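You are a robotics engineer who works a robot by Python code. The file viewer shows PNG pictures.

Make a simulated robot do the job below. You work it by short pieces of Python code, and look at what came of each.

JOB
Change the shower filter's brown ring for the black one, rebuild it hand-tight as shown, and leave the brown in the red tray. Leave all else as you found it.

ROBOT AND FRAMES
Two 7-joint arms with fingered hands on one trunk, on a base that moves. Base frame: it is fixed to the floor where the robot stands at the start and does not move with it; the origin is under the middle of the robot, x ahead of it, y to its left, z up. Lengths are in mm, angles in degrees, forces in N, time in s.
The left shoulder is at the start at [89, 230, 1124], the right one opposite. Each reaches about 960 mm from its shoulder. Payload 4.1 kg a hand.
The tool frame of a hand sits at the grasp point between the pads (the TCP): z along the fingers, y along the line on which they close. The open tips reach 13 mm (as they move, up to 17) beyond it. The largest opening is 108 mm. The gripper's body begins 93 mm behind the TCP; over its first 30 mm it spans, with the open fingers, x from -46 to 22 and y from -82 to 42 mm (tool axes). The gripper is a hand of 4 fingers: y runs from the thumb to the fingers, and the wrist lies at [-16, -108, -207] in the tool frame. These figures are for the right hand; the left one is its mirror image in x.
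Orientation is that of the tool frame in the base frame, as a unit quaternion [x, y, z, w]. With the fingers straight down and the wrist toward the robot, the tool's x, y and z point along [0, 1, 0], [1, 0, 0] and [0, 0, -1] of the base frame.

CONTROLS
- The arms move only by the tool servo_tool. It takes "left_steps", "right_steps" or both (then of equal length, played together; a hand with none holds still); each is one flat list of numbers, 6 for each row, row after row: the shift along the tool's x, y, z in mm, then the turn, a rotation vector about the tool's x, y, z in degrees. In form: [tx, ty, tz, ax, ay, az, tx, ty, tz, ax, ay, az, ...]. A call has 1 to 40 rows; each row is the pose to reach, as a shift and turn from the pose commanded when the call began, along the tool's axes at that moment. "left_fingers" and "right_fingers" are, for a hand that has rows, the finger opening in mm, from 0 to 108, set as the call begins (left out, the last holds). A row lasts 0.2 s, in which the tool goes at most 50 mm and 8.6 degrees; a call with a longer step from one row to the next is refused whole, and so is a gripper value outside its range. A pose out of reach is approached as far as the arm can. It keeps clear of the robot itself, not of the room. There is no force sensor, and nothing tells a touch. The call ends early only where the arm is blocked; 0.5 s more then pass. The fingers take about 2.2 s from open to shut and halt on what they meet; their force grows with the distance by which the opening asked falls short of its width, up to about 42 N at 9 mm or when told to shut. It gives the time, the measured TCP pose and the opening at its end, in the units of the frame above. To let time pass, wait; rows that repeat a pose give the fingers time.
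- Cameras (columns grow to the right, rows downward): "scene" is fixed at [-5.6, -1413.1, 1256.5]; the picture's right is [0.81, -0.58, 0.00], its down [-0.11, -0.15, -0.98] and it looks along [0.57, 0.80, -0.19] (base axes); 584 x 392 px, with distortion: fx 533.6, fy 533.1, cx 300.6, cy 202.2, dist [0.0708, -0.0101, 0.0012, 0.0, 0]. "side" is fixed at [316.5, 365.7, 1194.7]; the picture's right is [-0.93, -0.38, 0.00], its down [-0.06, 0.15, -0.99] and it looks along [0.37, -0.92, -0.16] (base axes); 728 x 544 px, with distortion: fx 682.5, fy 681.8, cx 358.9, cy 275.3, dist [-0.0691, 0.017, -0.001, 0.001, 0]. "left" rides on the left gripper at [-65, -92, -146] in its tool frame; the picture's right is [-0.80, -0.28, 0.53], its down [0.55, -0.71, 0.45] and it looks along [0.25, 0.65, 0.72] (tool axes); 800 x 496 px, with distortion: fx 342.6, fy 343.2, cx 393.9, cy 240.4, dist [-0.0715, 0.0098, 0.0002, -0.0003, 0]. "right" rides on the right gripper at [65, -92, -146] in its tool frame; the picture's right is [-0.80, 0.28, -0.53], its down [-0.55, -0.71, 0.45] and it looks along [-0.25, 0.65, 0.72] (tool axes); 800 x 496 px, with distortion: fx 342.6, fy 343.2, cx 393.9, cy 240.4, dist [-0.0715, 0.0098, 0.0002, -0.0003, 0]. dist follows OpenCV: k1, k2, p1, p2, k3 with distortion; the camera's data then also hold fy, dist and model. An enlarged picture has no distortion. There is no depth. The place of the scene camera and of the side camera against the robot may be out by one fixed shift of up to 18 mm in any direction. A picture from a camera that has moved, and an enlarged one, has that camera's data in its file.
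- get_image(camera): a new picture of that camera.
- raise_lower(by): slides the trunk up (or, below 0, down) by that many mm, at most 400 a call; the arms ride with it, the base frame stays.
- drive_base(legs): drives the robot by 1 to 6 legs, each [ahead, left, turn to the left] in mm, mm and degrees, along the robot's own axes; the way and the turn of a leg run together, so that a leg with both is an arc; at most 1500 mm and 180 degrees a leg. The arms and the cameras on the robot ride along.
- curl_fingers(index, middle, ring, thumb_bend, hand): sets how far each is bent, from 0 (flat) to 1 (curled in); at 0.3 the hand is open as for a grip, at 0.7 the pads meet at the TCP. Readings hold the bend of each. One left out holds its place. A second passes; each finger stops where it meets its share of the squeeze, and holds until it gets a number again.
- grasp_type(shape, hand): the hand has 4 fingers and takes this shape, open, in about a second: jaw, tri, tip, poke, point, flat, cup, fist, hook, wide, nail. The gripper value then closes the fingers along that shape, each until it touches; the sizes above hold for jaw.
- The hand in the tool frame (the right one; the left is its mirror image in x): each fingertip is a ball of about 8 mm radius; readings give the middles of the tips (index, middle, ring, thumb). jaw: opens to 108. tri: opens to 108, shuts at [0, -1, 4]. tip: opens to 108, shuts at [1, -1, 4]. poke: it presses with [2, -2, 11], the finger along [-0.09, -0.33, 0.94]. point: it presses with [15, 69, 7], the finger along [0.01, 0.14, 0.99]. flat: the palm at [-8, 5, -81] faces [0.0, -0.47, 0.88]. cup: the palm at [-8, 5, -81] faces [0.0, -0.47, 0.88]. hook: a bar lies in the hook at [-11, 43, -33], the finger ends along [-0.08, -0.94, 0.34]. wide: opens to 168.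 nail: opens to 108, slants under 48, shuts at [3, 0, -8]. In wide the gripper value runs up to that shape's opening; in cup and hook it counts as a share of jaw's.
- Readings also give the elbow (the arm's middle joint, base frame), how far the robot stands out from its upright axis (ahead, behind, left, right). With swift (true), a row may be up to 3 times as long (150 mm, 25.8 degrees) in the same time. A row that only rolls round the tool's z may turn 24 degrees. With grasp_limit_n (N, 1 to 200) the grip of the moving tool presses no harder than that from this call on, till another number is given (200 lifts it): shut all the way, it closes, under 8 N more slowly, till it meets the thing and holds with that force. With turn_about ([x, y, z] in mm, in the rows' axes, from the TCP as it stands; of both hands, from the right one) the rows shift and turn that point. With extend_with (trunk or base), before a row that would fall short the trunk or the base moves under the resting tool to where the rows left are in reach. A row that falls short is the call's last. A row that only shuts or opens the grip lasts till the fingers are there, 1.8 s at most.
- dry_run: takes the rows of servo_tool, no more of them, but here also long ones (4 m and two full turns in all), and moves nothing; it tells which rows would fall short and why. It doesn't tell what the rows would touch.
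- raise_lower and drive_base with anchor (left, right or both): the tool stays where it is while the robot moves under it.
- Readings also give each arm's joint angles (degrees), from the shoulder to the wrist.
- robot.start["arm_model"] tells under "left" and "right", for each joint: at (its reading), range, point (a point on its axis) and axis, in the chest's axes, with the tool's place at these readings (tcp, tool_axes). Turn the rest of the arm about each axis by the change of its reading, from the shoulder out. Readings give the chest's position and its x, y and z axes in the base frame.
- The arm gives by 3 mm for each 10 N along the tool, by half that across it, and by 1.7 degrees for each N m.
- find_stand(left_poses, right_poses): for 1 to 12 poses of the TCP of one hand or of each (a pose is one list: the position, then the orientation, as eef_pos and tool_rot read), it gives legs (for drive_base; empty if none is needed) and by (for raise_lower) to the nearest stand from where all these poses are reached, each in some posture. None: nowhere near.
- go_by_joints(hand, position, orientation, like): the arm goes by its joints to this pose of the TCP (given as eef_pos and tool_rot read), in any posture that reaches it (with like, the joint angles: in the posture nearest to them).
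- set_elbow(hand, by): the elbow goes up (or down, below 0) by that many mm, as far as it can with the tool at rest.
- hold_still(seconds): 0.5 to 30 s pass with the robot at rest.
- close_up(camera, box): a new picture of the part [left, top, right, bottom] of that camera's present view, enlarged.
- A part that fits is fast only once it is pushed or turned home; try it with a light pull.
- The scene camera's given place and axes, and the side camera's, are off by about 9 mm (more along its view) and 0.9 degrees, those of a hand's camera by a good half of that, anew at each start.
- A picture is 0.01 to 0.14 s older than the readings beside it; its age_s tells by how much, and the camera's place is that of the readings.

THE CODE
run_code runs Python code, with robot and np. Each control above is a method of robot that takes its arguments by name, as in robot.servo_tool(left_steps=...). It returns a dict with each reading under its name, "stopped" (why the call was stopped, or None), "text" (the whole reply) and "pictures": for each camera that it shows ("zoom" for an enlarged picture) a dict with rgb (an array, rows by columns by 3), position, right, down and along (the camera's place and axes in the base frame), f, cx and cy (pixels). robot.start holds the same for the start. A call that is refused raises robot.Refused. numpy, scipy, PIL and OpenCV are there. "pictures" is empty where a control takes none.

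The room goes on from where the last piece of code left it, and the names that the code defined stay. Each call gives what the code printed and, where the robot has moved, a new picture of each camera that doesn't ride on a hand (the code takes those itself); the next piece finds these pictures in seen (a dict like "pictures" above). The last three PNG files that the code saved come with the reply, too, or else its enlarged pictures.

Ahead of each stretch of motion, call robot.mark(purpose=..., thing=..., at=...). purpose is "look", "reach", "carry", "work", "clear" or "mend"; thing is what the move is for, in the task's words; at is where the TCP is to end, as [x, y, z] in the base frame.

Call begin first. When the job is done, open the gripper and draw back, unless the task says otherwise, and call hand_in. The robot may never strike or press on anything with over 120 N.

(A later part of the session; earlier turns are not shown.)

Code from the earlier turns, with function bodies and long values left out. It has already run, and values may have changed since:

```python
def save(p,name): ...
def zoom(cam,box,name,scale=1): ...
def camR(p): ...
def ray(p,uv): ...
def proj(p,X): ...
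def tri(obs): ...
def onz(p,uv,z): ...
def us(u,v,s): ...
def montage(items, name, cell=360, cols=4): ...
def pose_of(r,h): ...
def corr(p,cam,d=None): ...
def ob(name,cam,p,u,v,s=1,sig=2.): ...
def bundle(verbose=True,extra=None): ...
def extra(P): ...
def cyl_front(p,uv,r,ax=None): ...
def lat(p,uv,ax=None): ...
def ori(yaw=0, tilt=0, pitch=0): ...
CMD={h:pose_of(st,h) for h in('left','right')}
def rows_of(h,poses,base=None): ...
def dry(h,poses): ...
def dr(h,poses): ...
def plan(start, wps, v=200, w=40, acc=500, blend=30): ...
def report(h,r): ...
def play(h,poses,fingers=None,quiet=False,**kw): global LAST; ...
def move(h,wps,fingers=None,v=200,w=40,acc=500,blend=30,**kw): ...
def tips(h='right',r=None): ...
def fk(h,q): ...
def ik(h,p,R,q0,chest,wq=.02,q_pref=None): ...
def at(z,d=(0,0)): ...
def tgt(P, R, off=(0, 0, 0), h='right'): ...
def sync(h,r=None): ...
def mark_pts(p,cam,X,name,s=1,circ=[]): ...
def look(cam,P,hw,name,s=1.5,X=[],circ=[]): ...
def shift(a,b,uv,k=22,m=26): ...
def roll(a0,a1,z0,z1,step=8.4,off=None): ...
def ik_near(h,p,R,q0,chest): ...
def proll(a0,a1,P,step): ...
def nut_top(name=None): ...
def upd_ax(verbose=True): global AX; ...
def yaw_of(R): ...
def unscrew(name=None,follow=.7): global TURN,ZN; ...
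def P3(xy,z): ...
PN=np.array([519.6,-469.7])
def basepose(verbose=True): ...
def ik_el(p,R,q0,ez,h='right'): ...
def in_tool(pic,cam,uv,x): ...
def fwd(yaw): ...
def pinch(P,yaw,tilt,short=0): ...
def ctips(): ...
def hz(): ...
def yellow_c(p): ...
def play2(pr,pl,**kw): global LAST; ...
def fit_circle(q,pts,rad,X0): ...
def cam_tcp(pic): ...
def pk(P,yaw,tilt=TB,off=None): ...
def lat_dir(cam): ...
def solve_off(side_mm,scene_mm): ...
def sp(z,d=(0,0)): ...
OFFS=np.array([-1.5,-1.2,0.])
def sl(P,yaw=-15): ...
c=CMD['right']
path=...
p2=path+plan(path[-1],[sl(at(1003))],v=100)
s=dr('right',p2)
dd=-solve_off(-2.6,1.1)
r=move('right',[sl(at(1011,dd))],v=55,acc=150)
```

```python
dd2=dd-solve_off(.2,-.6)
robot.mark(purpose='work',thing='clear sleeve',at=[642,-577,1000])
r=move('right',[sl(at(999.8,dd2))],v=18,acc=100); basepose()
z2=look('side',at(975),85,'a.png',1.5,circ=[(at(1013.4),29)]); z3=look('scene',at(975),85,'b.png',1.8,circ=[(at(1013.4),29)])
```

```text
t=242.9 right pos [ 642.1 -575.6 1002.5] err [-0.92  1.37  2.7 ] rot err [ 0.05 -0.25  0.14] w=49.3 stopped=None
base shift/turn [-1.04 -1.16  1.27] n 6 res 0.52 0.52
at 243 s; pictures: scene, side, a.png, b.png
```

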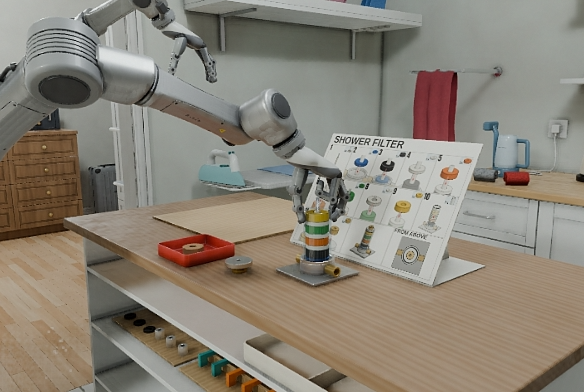

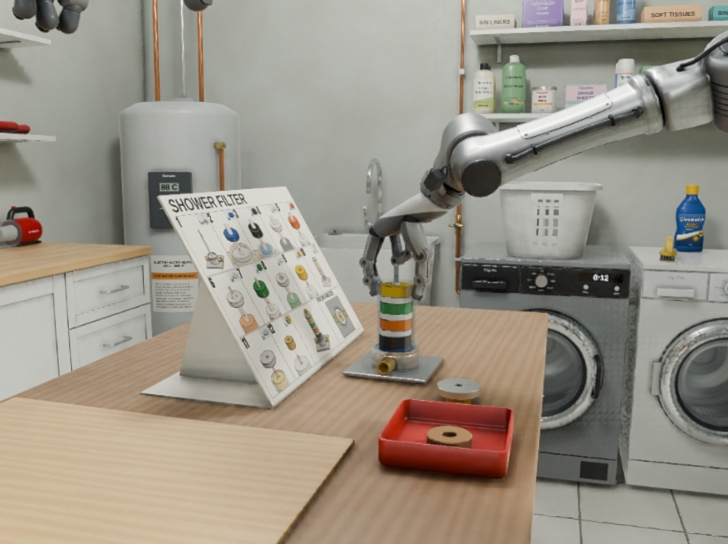

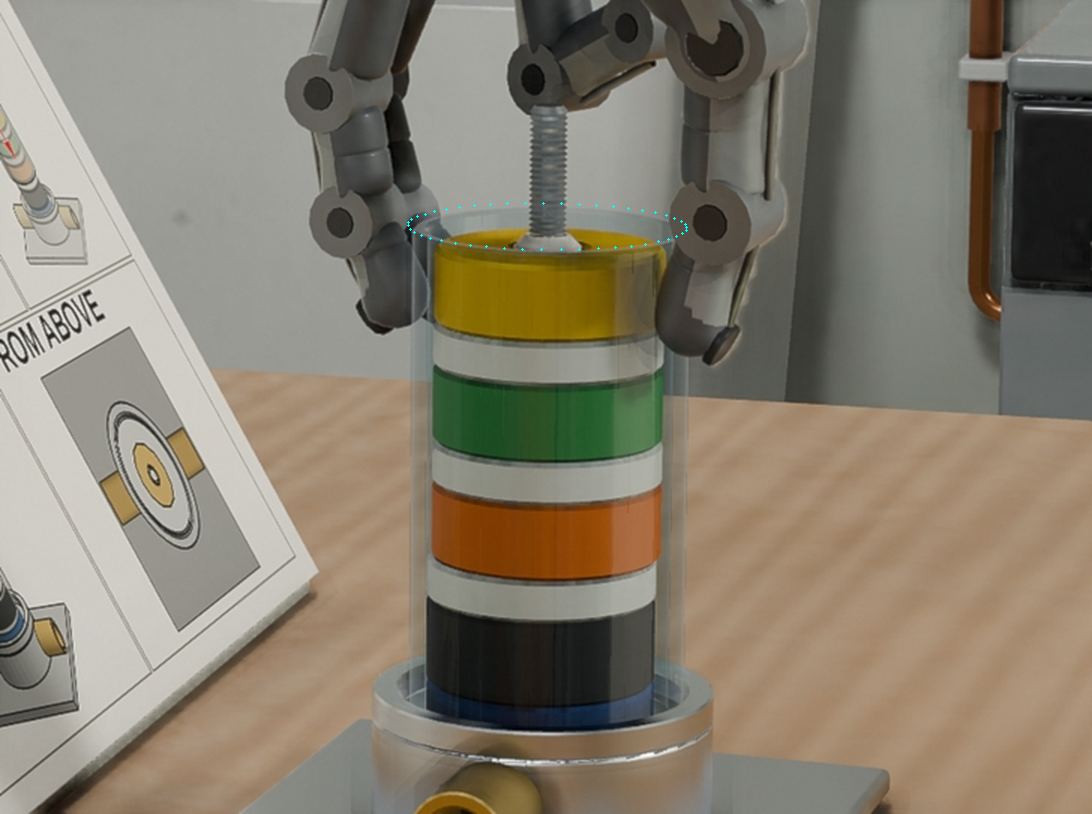

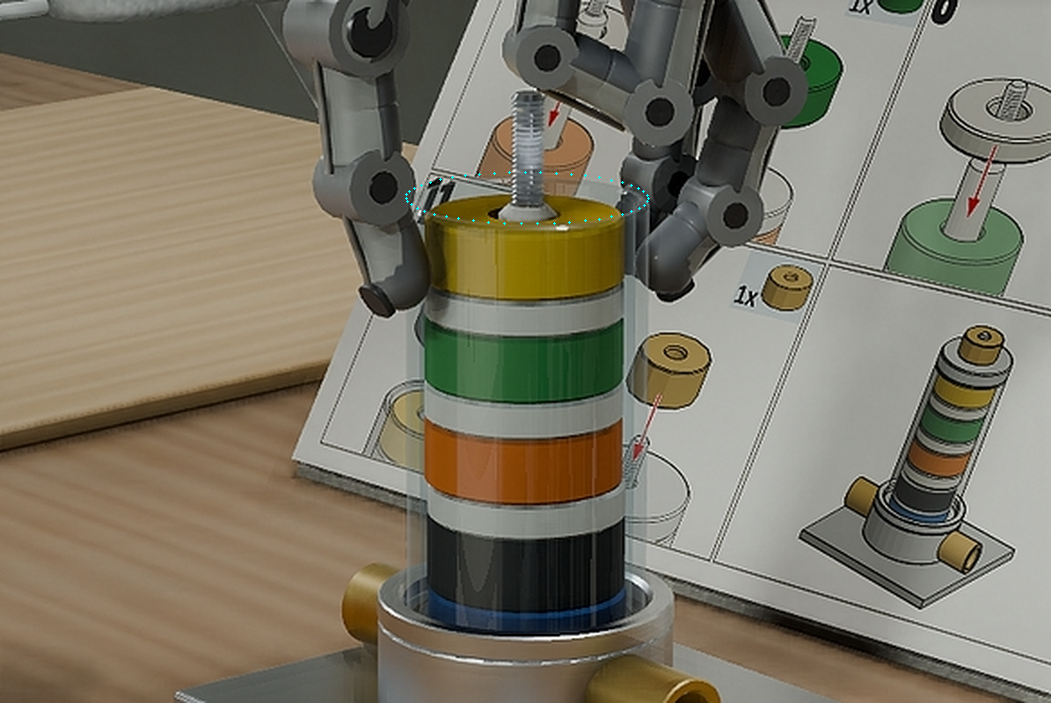

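```python
robot.mark(purpose='clear',thing='clear sleeve',at=[625,-570,1085])
c=CMD['right']
play('right',[(c[0]+[0,0,1.5],c[1])]*3,fingers=78,quiet=True)
r=move('right',[(c[0]+[0,0,65],c[1]),(c[0]+[-25,8,88],c[1])],v=150,blend=15)
qa=np.array(r['right_joint angles']); ch=np.array(r['chest position']); print(qa,r['right_elbow'])
for z in (1060,1020):
  for ez in (1080,1020):
    qb,e=ik_el(P3(PN,z),ori(-15),np.array([15,75,0,125,70,-85,50.]),ez); print(z,ez,qb.round(),round(e,2))
    print('   ',[tuple((fk('right',qa+(qb-qa)*t)[0]+ch).round().astype(int).tolist()) for t in np.linspace(0,1,9)])
z2=look('side',at(975),85,'a.png',1.5,circ=[(at(1013.4),29)])
z3=look('scene',P3(PN,895),45,'b.png',1.5,circ=[(P3(PN,900.6),29.2)]); z1=look('side',P3(PN,895),45,'c.png',1.2,circ=[(P3(PN,900.6),29.2)])
```

```text
t=245.6 right pos [ 617.2 -569.1 1087.4] err [-0.82 -0.13 -0.4 ] rot err [-0.09 -0.07  0.14] w=78.3 stopped=None
[-36.5 125.6  37.1  94.5  99.3 -52.   37.8] [161.8, -551.9, 1294.1]
1060 1080 [ 23.  83.   8. 128.  72. -97.  54.] 0.0
    [(615, -566, 1097), (582, -579, 1099), (556, -584, 1095), (535, -582, 1086), (522, -572, 1076), (515, -555, 1067), (513, -532, 1060), (515, -503, 1057), (520, -470, 1060)]
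1060 1020 [  28.   71.   11.  128.   67. -110.   50.] 0.0
    [(615, -566, 1097), (576, -587, 1100), (544, -597, 1095), (521, -598, 1084), (508, -588, 1071), (503, -570, 1059), (505, -543, 1053), (512, -509, 1052), (520, -470, 1060)]
1020 1080 [ 15.  85.   7. 130.  69. -90.  56.] 0.0
    [(615, -566, 1097), (584, -579, 1092), (558, -584, 1082), (538, -582, 1069), (525, -573, 1054), (517, -556, 1041), (515, -533, 1029), (516, -504, 1022), (520, -470, 1020)]
1020 1020 [  20.   74.   10.  130.   65. -101.   52.] 0.0
    [(615, -566, 1097), (578, -586, 1093), (548, -596, 1082), (526, -596, 1066), (512, -586, 1050), (506, -568, 1034), (507, -542, 1023), (512, -509, 1018), (520, -470, 1020)]
at 246 s; pictures: scene, side, a.png, b.png, c.png
```

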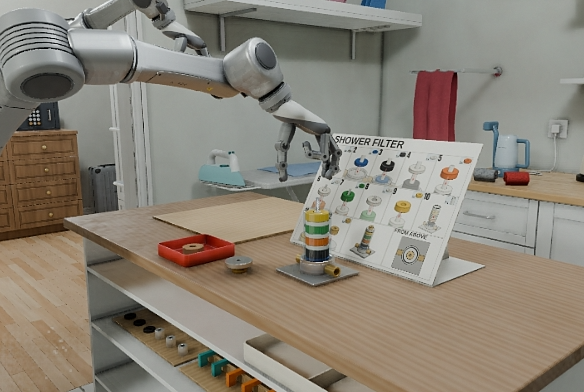

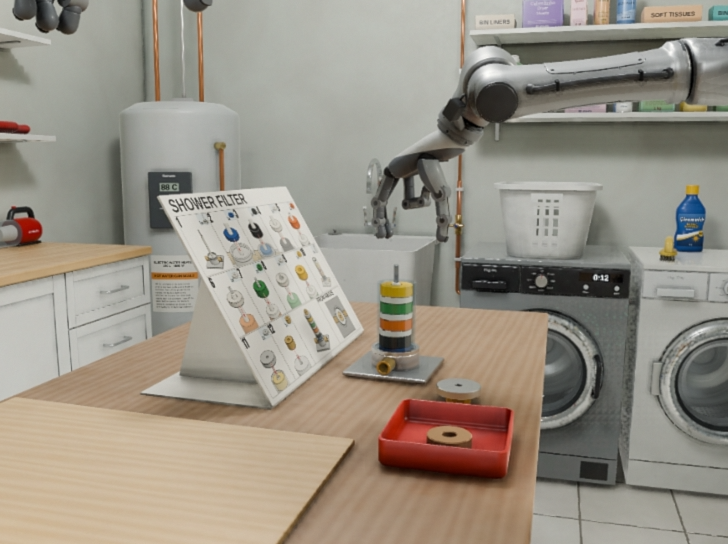

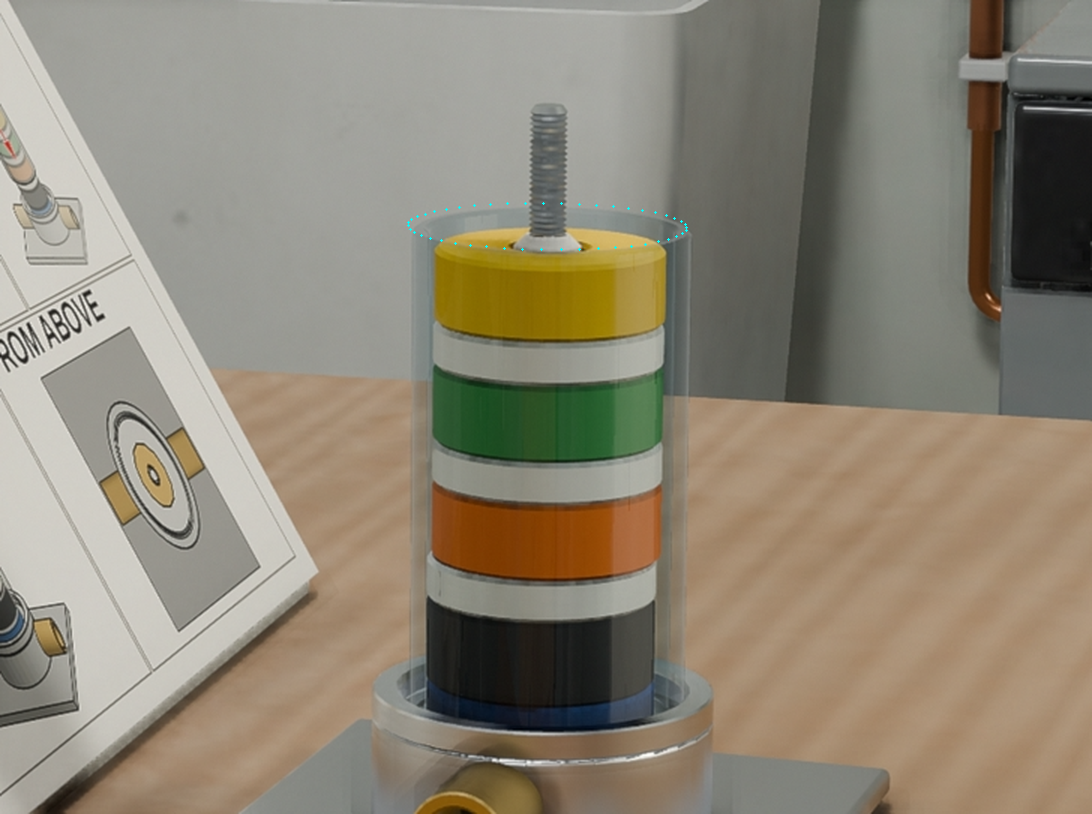

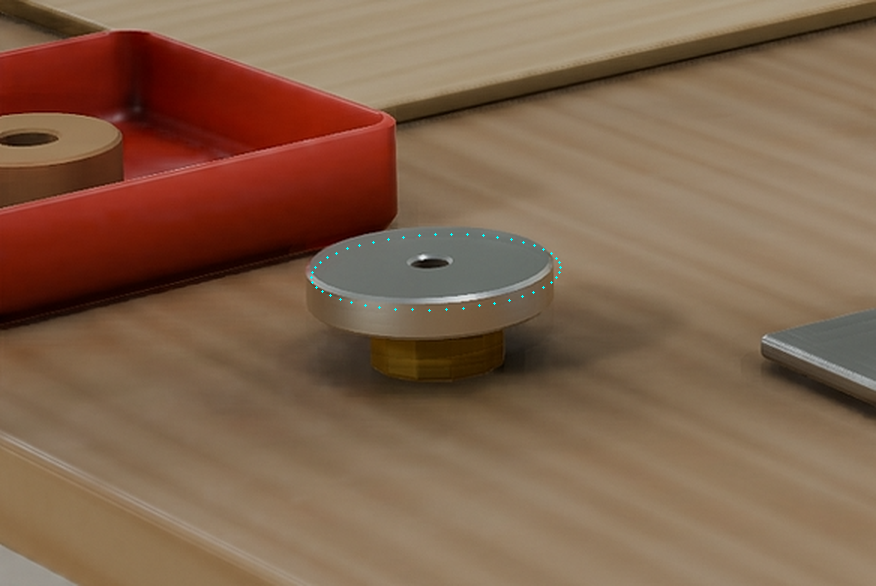

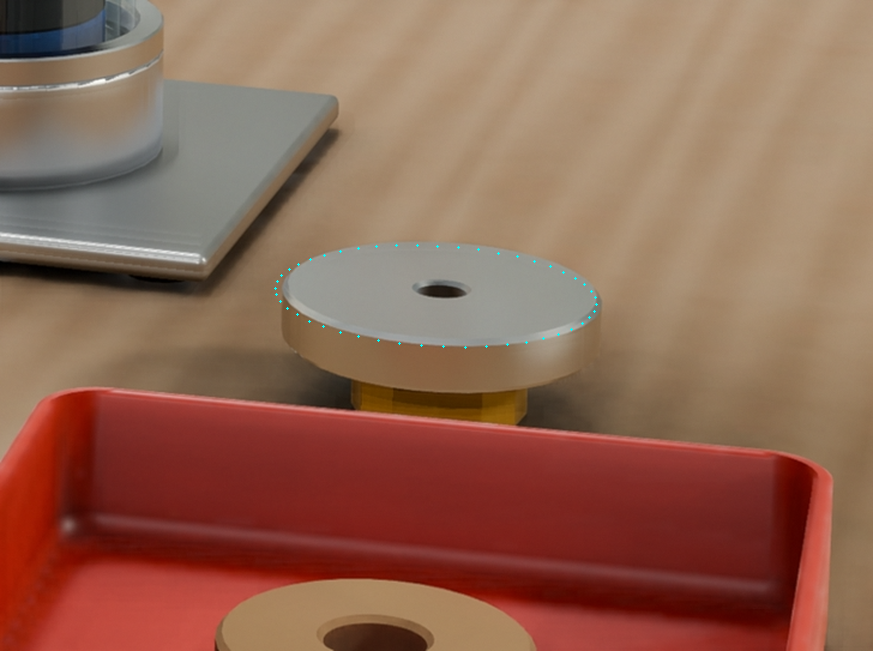

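```python
robot.mark(purpose='reach',thing='lid',at=[520,-468,903])
OFFL=np.array([-2,0,0.]); H=tgt(P3(PN,1020),ori(-15),OFFL)
LAST=robot.go_by_joints(hand='right',position=[float(x) for x in H[0]],orientation=[float(x) for x in H[1].as_quat()],like=[17,81,8,130,68,-94,55])
CMD['right']=H; report('right',LAST); print(LAST['right_joint angles'],LAST['right_elbow'])
path=plan(H,[tgt(P3(PN,915),ori(-15),OFFL)+(170,),tgt(P3(PN,902.3),ori(-15),OFFL)+(50,)],blend=4)
s=dr('right',path); print(len(path),s); assert s=='ok'
r=play('right',path); print(r['right_joint angles'],r['right_elbow'])
X=list(ctips()[[0,1,3]]); print(np.array(X))
z3=look('scene',P3(PN,900),50,'b.png',1.8,X); z2=look('side',P3(PN,900),50,'a.png',1.5,X)
```

```text
t=247.9 right pos [ 519.4 -467.9 1020.5] err [-0.72 -0.13  0.5 ] rot err [-0.3   0.2   0.05] w=78.3 stopped=None
[17.2, 82.3, 7.6, 131.0, 68.1, -93.8, 56.2] [155.5, -613.5, 1068.7]
6 ok
t=250.3 right pos [ 520.6 -467.8  902.2] err [ 0.48 -0.03 -0.1 ] rot err [-0.14  0.18 -0.02] w=78.3 stopped=None
[6.4, 73.5, 1.1, 132.6, 51.3, -86.1, 55.7] [128.4, -603.7, 990.4]
[[ 566.22 -469.97  897.5 ]
 [ 563.22 -488.12  897.9 ]
 [ 473.39 -459.8   899.5 ]]
at 250 s; pictures: scene, side, b.png, a.png
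```

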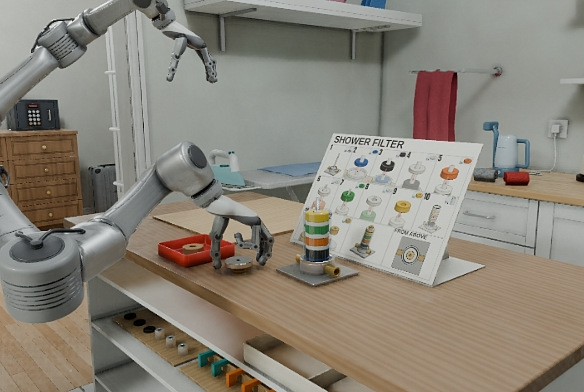

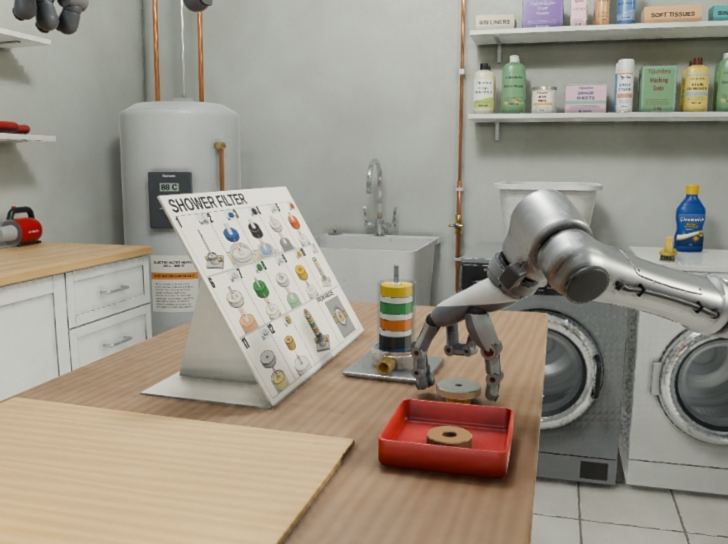

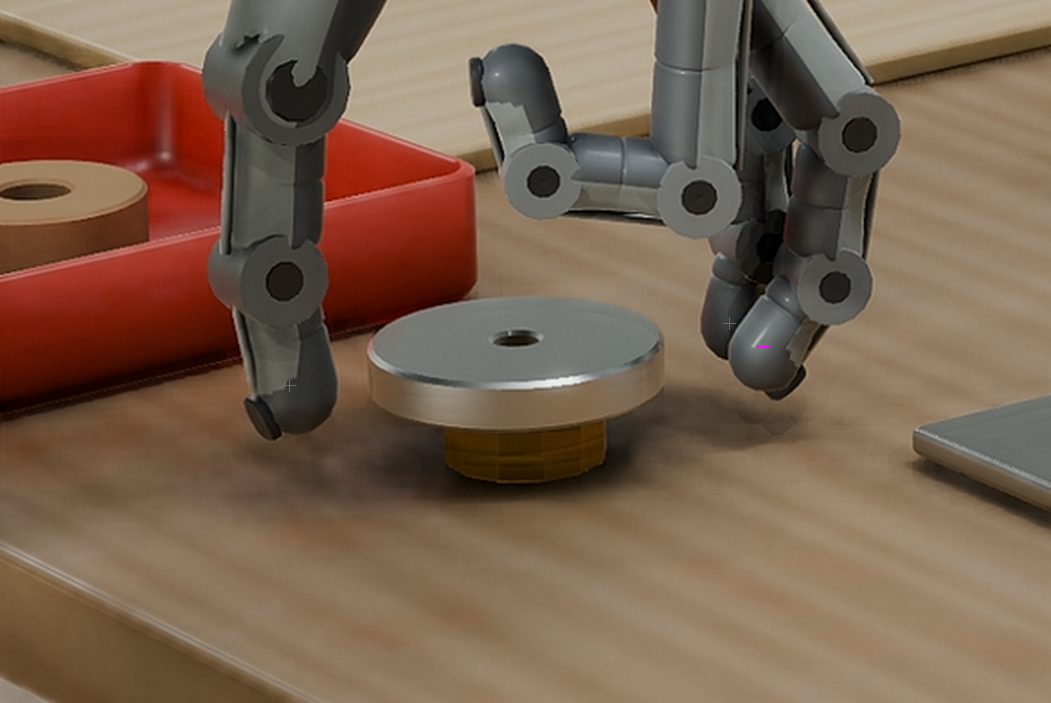

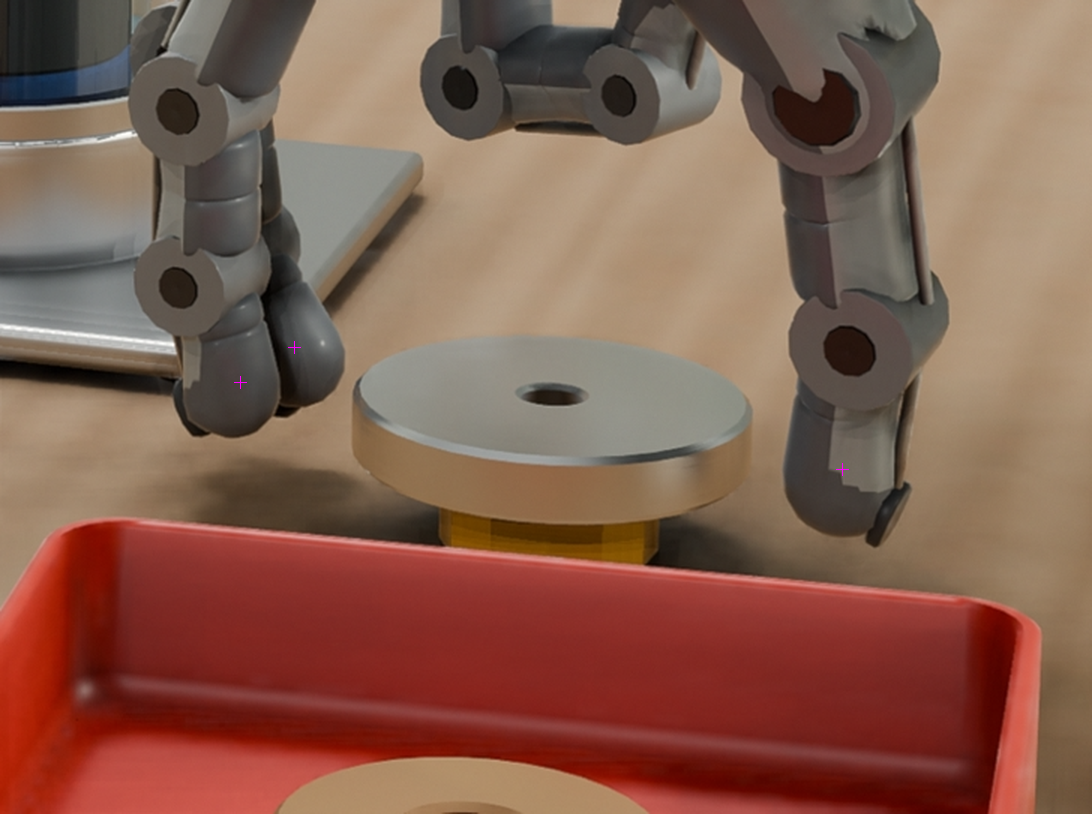

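```python
c=CMD['right']; G=(c[0]+[0,0,.6],c[1])
r=play('right',[G]*5,fingers=30,grasp_limit_n=9); print(r['right_fingertips'])
robot.mark(purpose='carry',thing='lid',at=[644,-575,1023]); upd_ax()
OFFL=np.array([-2,-1.5,0.])
def ld(P): return tgt(np.array(P,float),ori(-15),OFFL)
path=plan(G,[(G[0]+[0,0,60],G[1],120),ld([552,-498,1050]),ld(at(1072,(-14,12))),ld(at(1054))+(50,)],blend=[25,30,10],v=160,acc=350)
s=dr('right',path+[ld(at(1023))]+roll(-15,-150,1040,1040,20)); print(len(path),s); assert s=='ok'
r=play('right',path); print(r['right_joint angles'],r['right_elbow'],r['right_fingertips'])
z2=look('side',at(1040),45,'a.png',1.5,circ=[(at(1044),29.2),(at(1052.5),29.2)]); z3=look('scene',at(1040),45,'b.png',1.8,circ=[(at(1044),29.2),(at(1052.5),29.2)]); z1=look('right',at(1050),40,'c.png',1.4,[at(1038.5),at(1052.5)])
```

```text
t=252.6 right pos [ 520.5 -467.5  902.9] err [0.38 0.27 0.  ] rot err [-0.14  0.18 -0.02] w=49.5 stopped=None
[[9.1, 31.1, 3.4], [-8.5, 29.9, 3.7], [-28.0, -4.1, -71.1], [-2.9, -34.5, 2.5]]
base shift/turn [-0.95 -1.41  1.25] n 5 res 0.28 0.28
13 ok
t=255.7 right pos [ 646.6 -576.  1054.1] err [ 1.16 -1.03  0.1 ] rot err [ 0.07 -0.09 -0.11] w=49.3 stopped=None
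[43.7, 77.6, -12.4, 95.5, 65.3, -88.7, 33.1] [245.3, -585.8, 1081.4] [[9.7, 30.6, 3.6], [-8.5, 29.9, 3.7], [-28.0, -4.1, -71.1], [-2.9, -34.5, 2.5]]
at 256 s; pictures: scene, side, a.png, b.png, c.png
```

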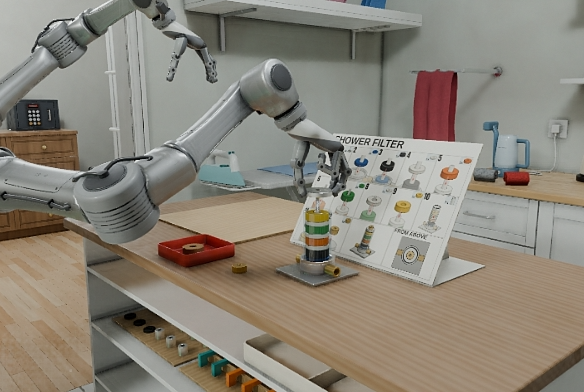

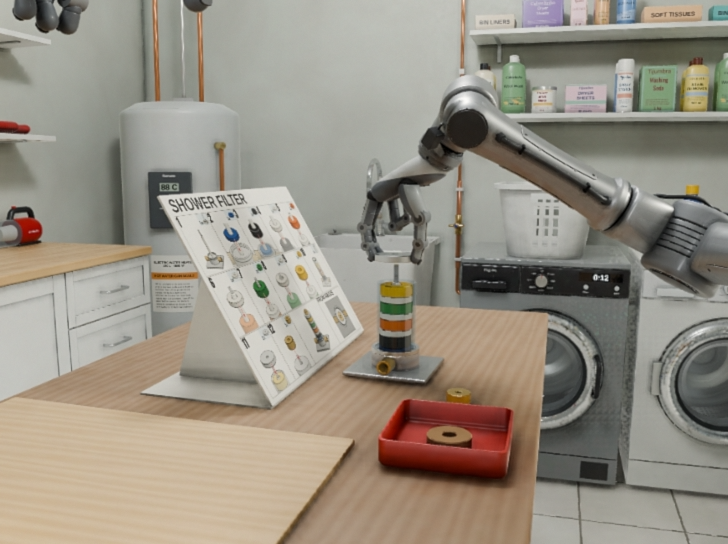

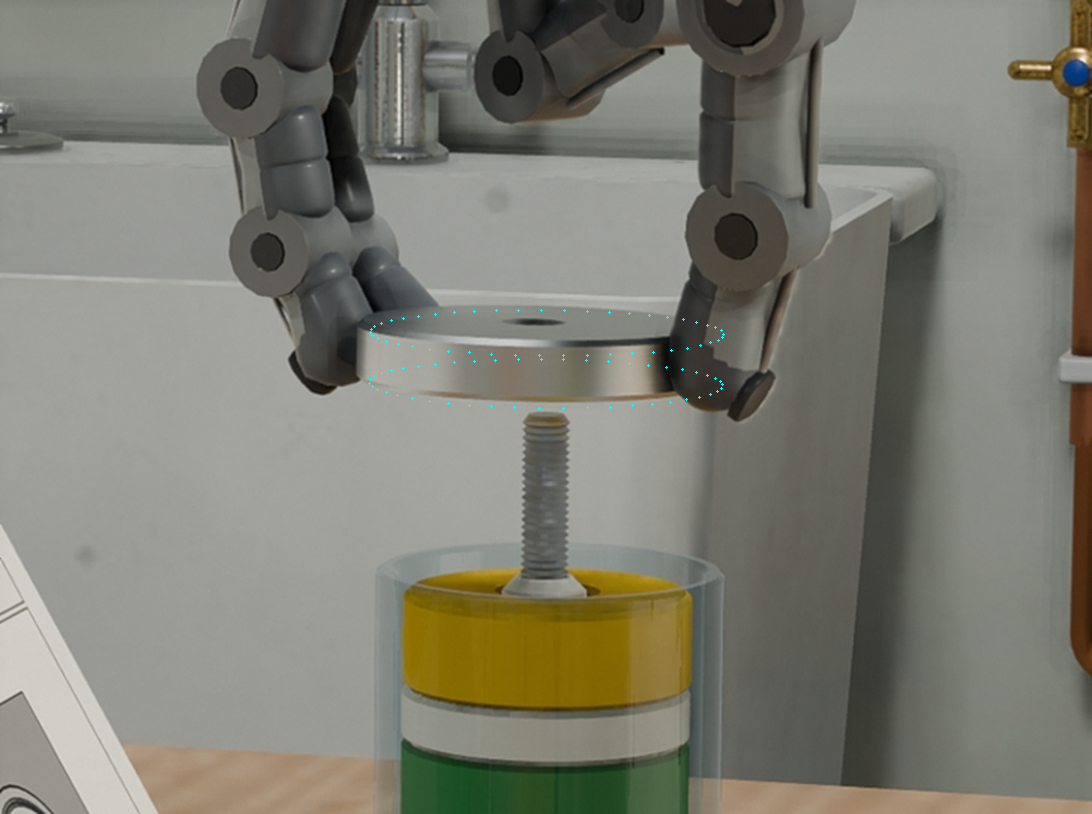

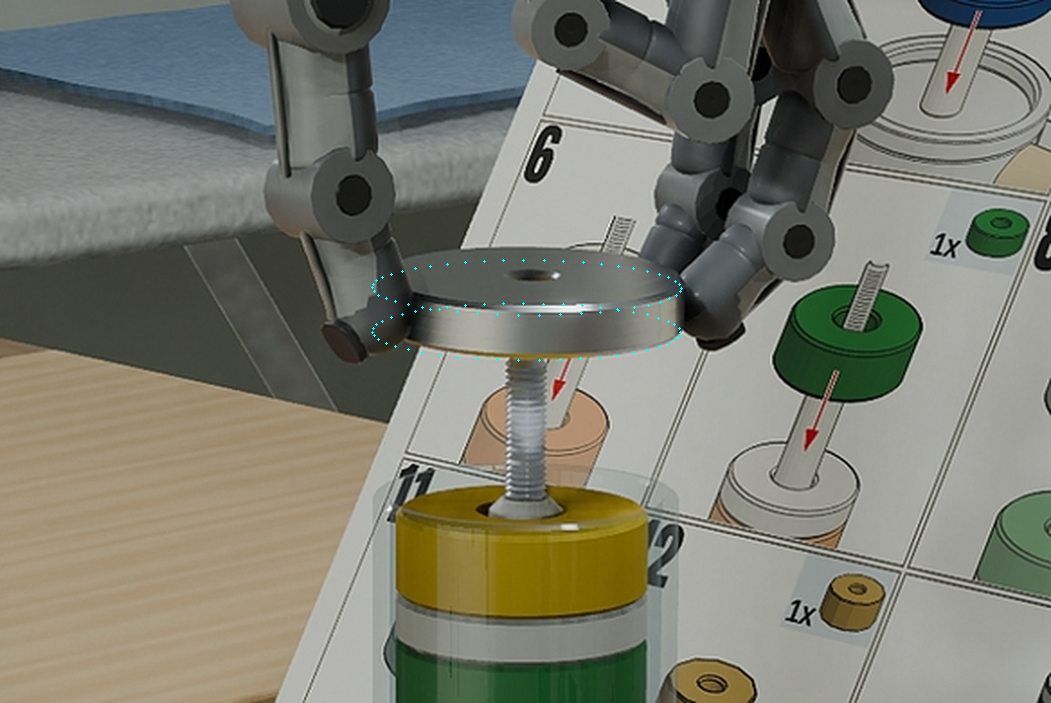

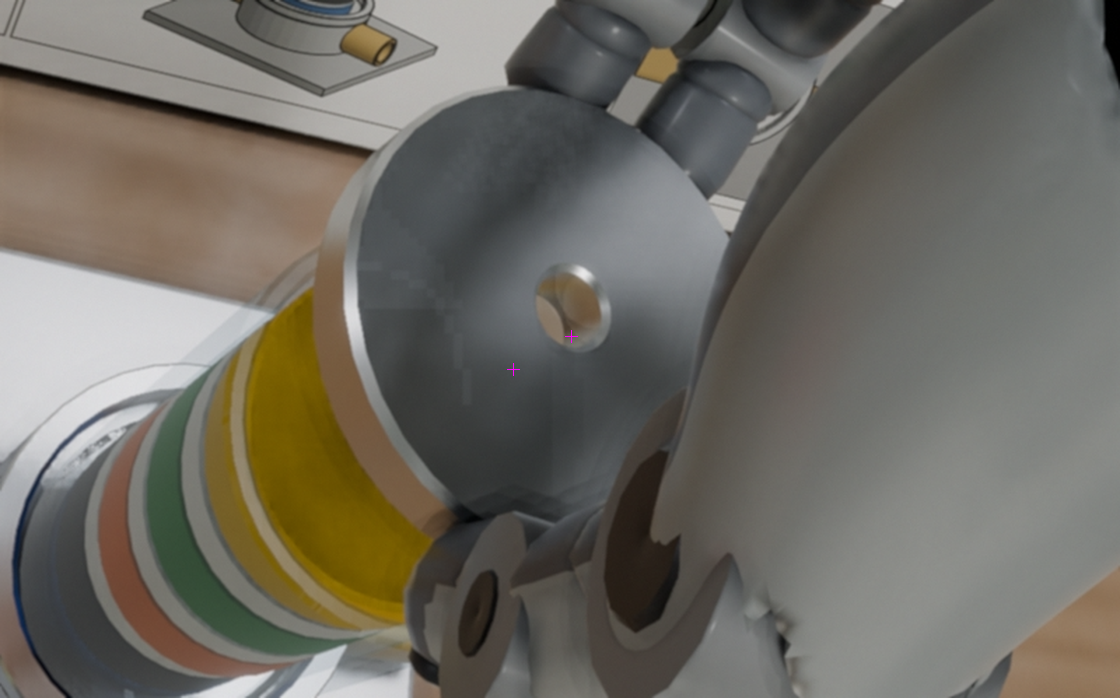

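```python
dd=-np.array([2.1,.8])
r=move('right',[ld(at(1050,dd))],v=15,acc=100)
z2=look('side',at(1040),45,'a.png',1.5,circ=[(at(1041),29.2),(at(1049.5),29.2)]); z3=look('scene',at(1040),45,'b.png',1.8,circ=[(at(1041),29.2),(at(1049.5),29.2)]); z1=look('right',at(1046),25,'c.png',1.4,[at(1038.5),at(1050)])
```

```text
t=256.8 right pos [ 644.2 -576.5 1049.7] err [ 0.86 -0.73 -0.3 ] rot err [ 0.07 -0.09 -0.11] w=49.3 stopped=None
at 257 s; pictures: scene, side, a.png, b.png, c.png
```

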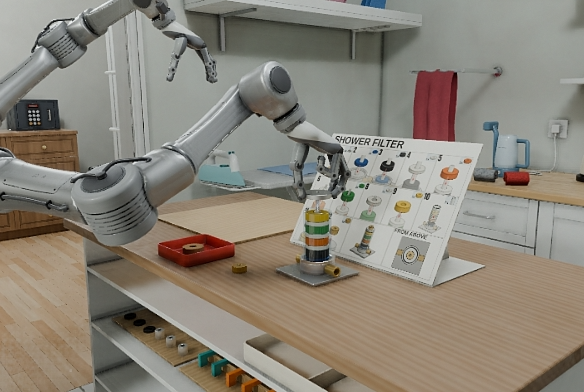

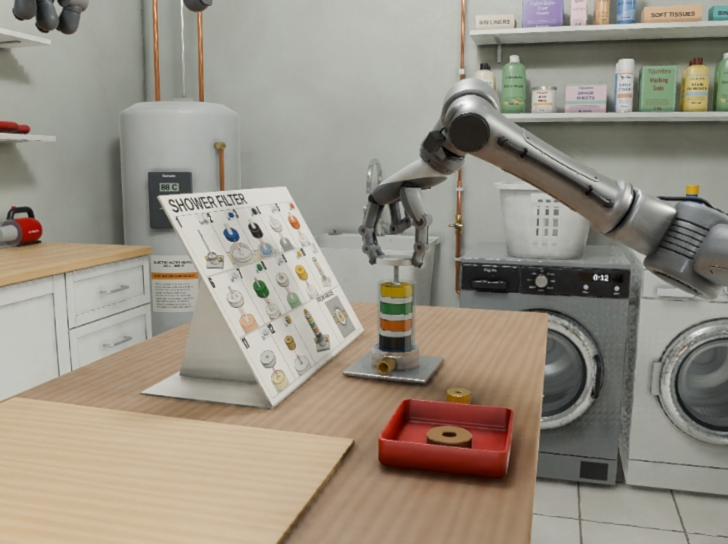

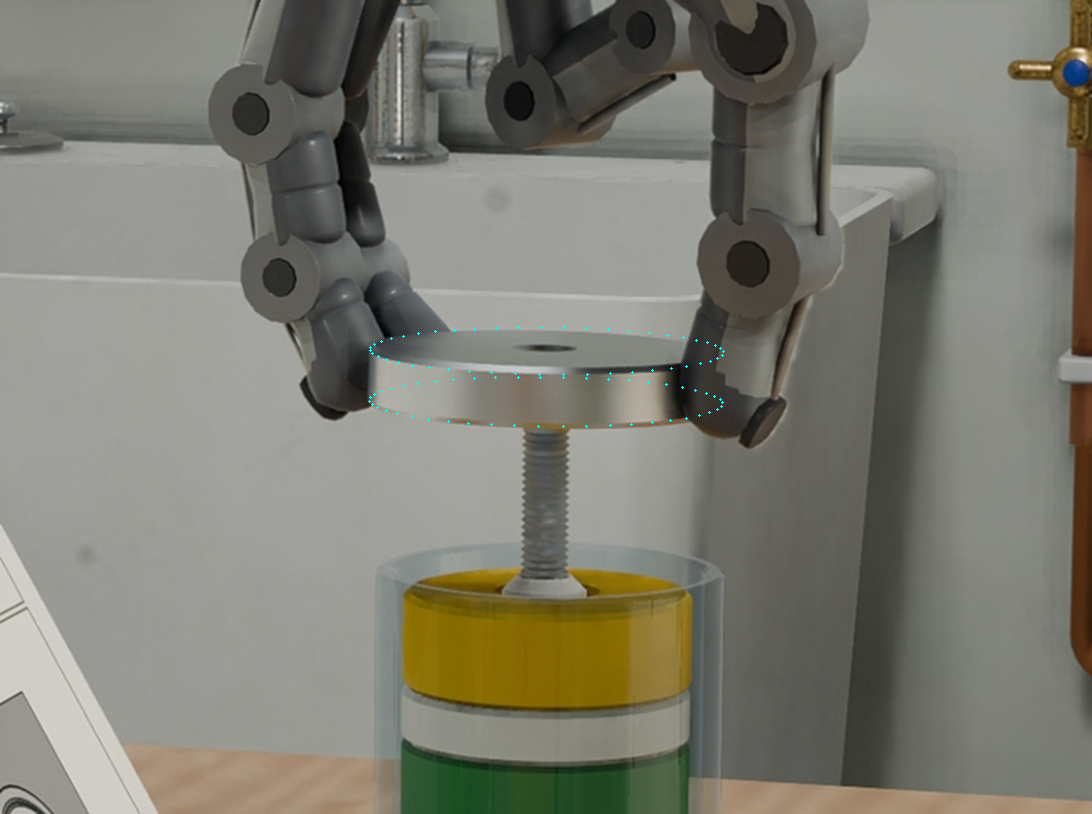

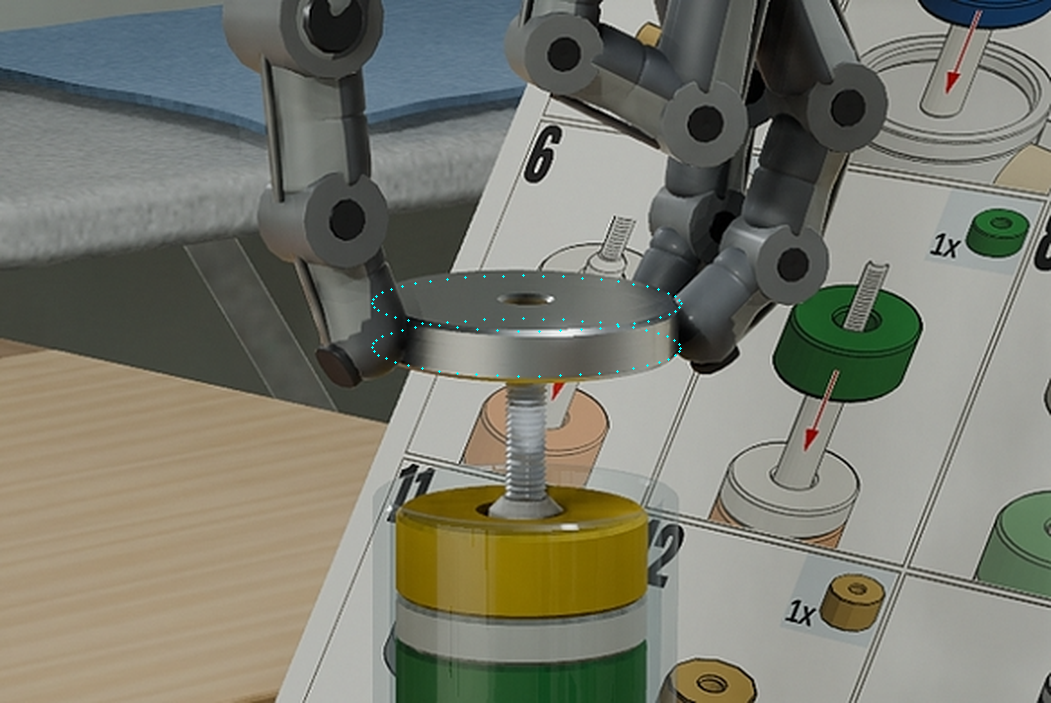

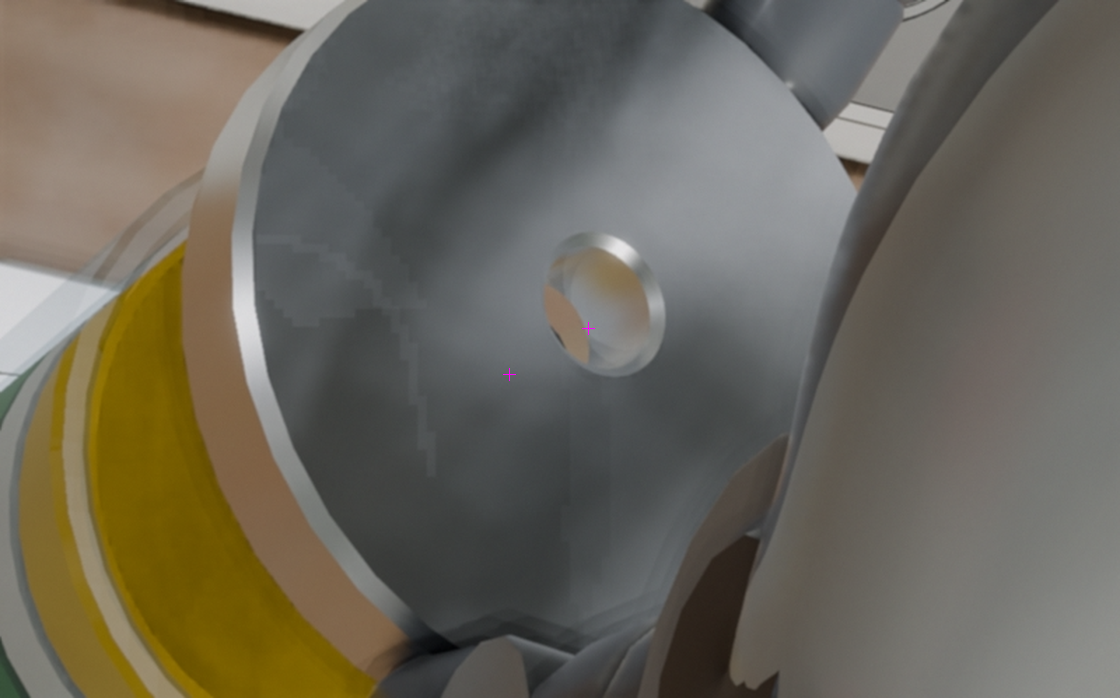

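```python
r=move('right',[ld(at(1038,dd))],v=14,acc=100); basepose()
z2=look('side',at(1030),45,'a.png',1.5); z1=look('right',at(1036),35,'c.png',1.2)
```

```text
t=258.3 right pos [ 643.9 -576.6 1037.9] err [ 0.56 -0.83 -0.1 ] rot err [ 0.07 -0.09 -0.11] w=49.5 stopped=None
base shift/turn [-1.01 -1.2   1.2 ] n 6 res 0.68 0.68
at 258 s; pictures: scene, side, a.png, c.png
```

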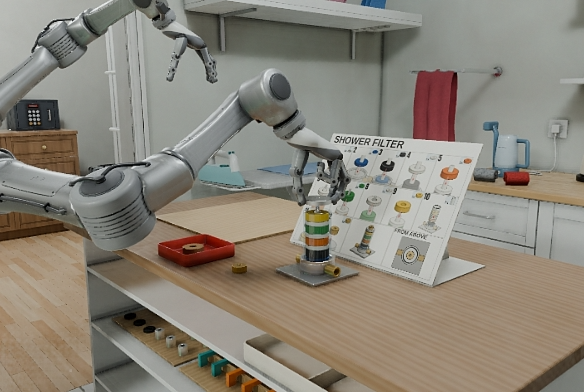

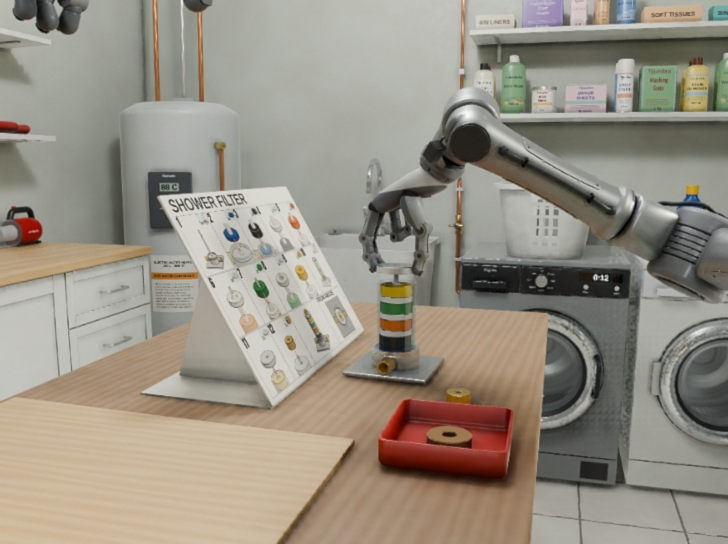

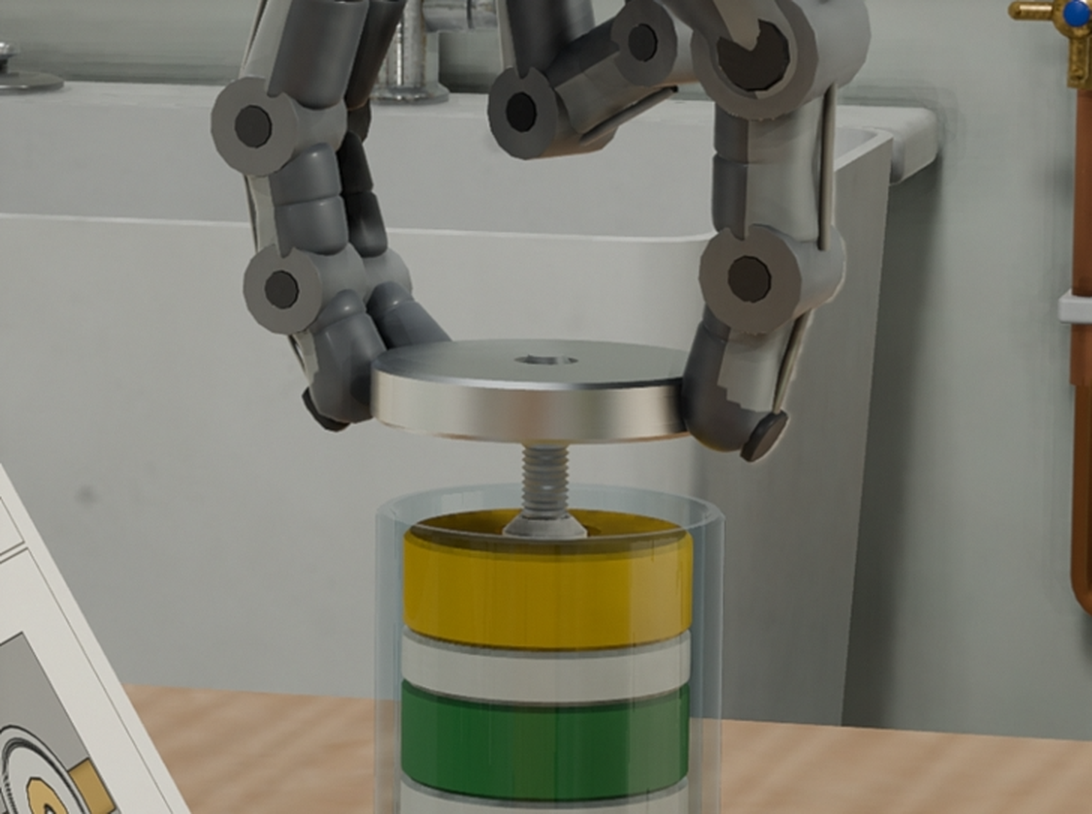

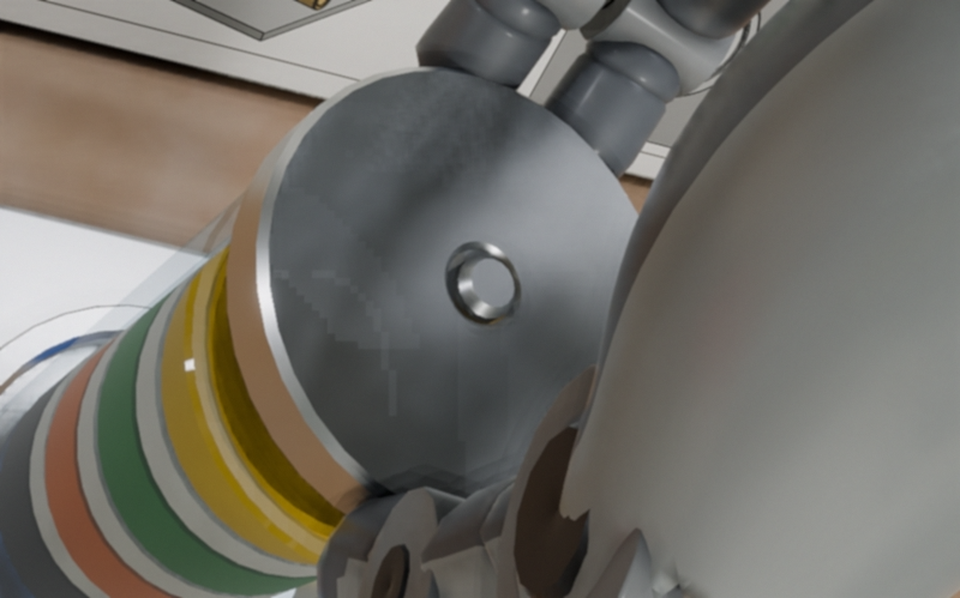

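```python
r=move('right',[ld(at(1021.6,dd))],v=22,acc=100); basepose()
z2=look('side',at(1030),45,'a.png',1.5)
z3=look('scene',P3(PN,890),45,'b.png',1.5,circ=[(P3(PN,892.3),15.7)]); z4=look('side',P3(PN,890),45,'c.png',1.2,circ=[(P3(PN,892.3),15.7)])
```

```text
t=259.8 right pos [ 644.6 -576.8 1023.3] err [ 1.26 -1.03  1.7 ] rot err [ 0.14 -0.18 -0.11] w=49.5 stopped=None
base shift/turn [-1.01 -1.2   1.18] n 6 res 0.64 0.64
at 260 s; pictures: scene, side, a.png, b.png, c.png
```

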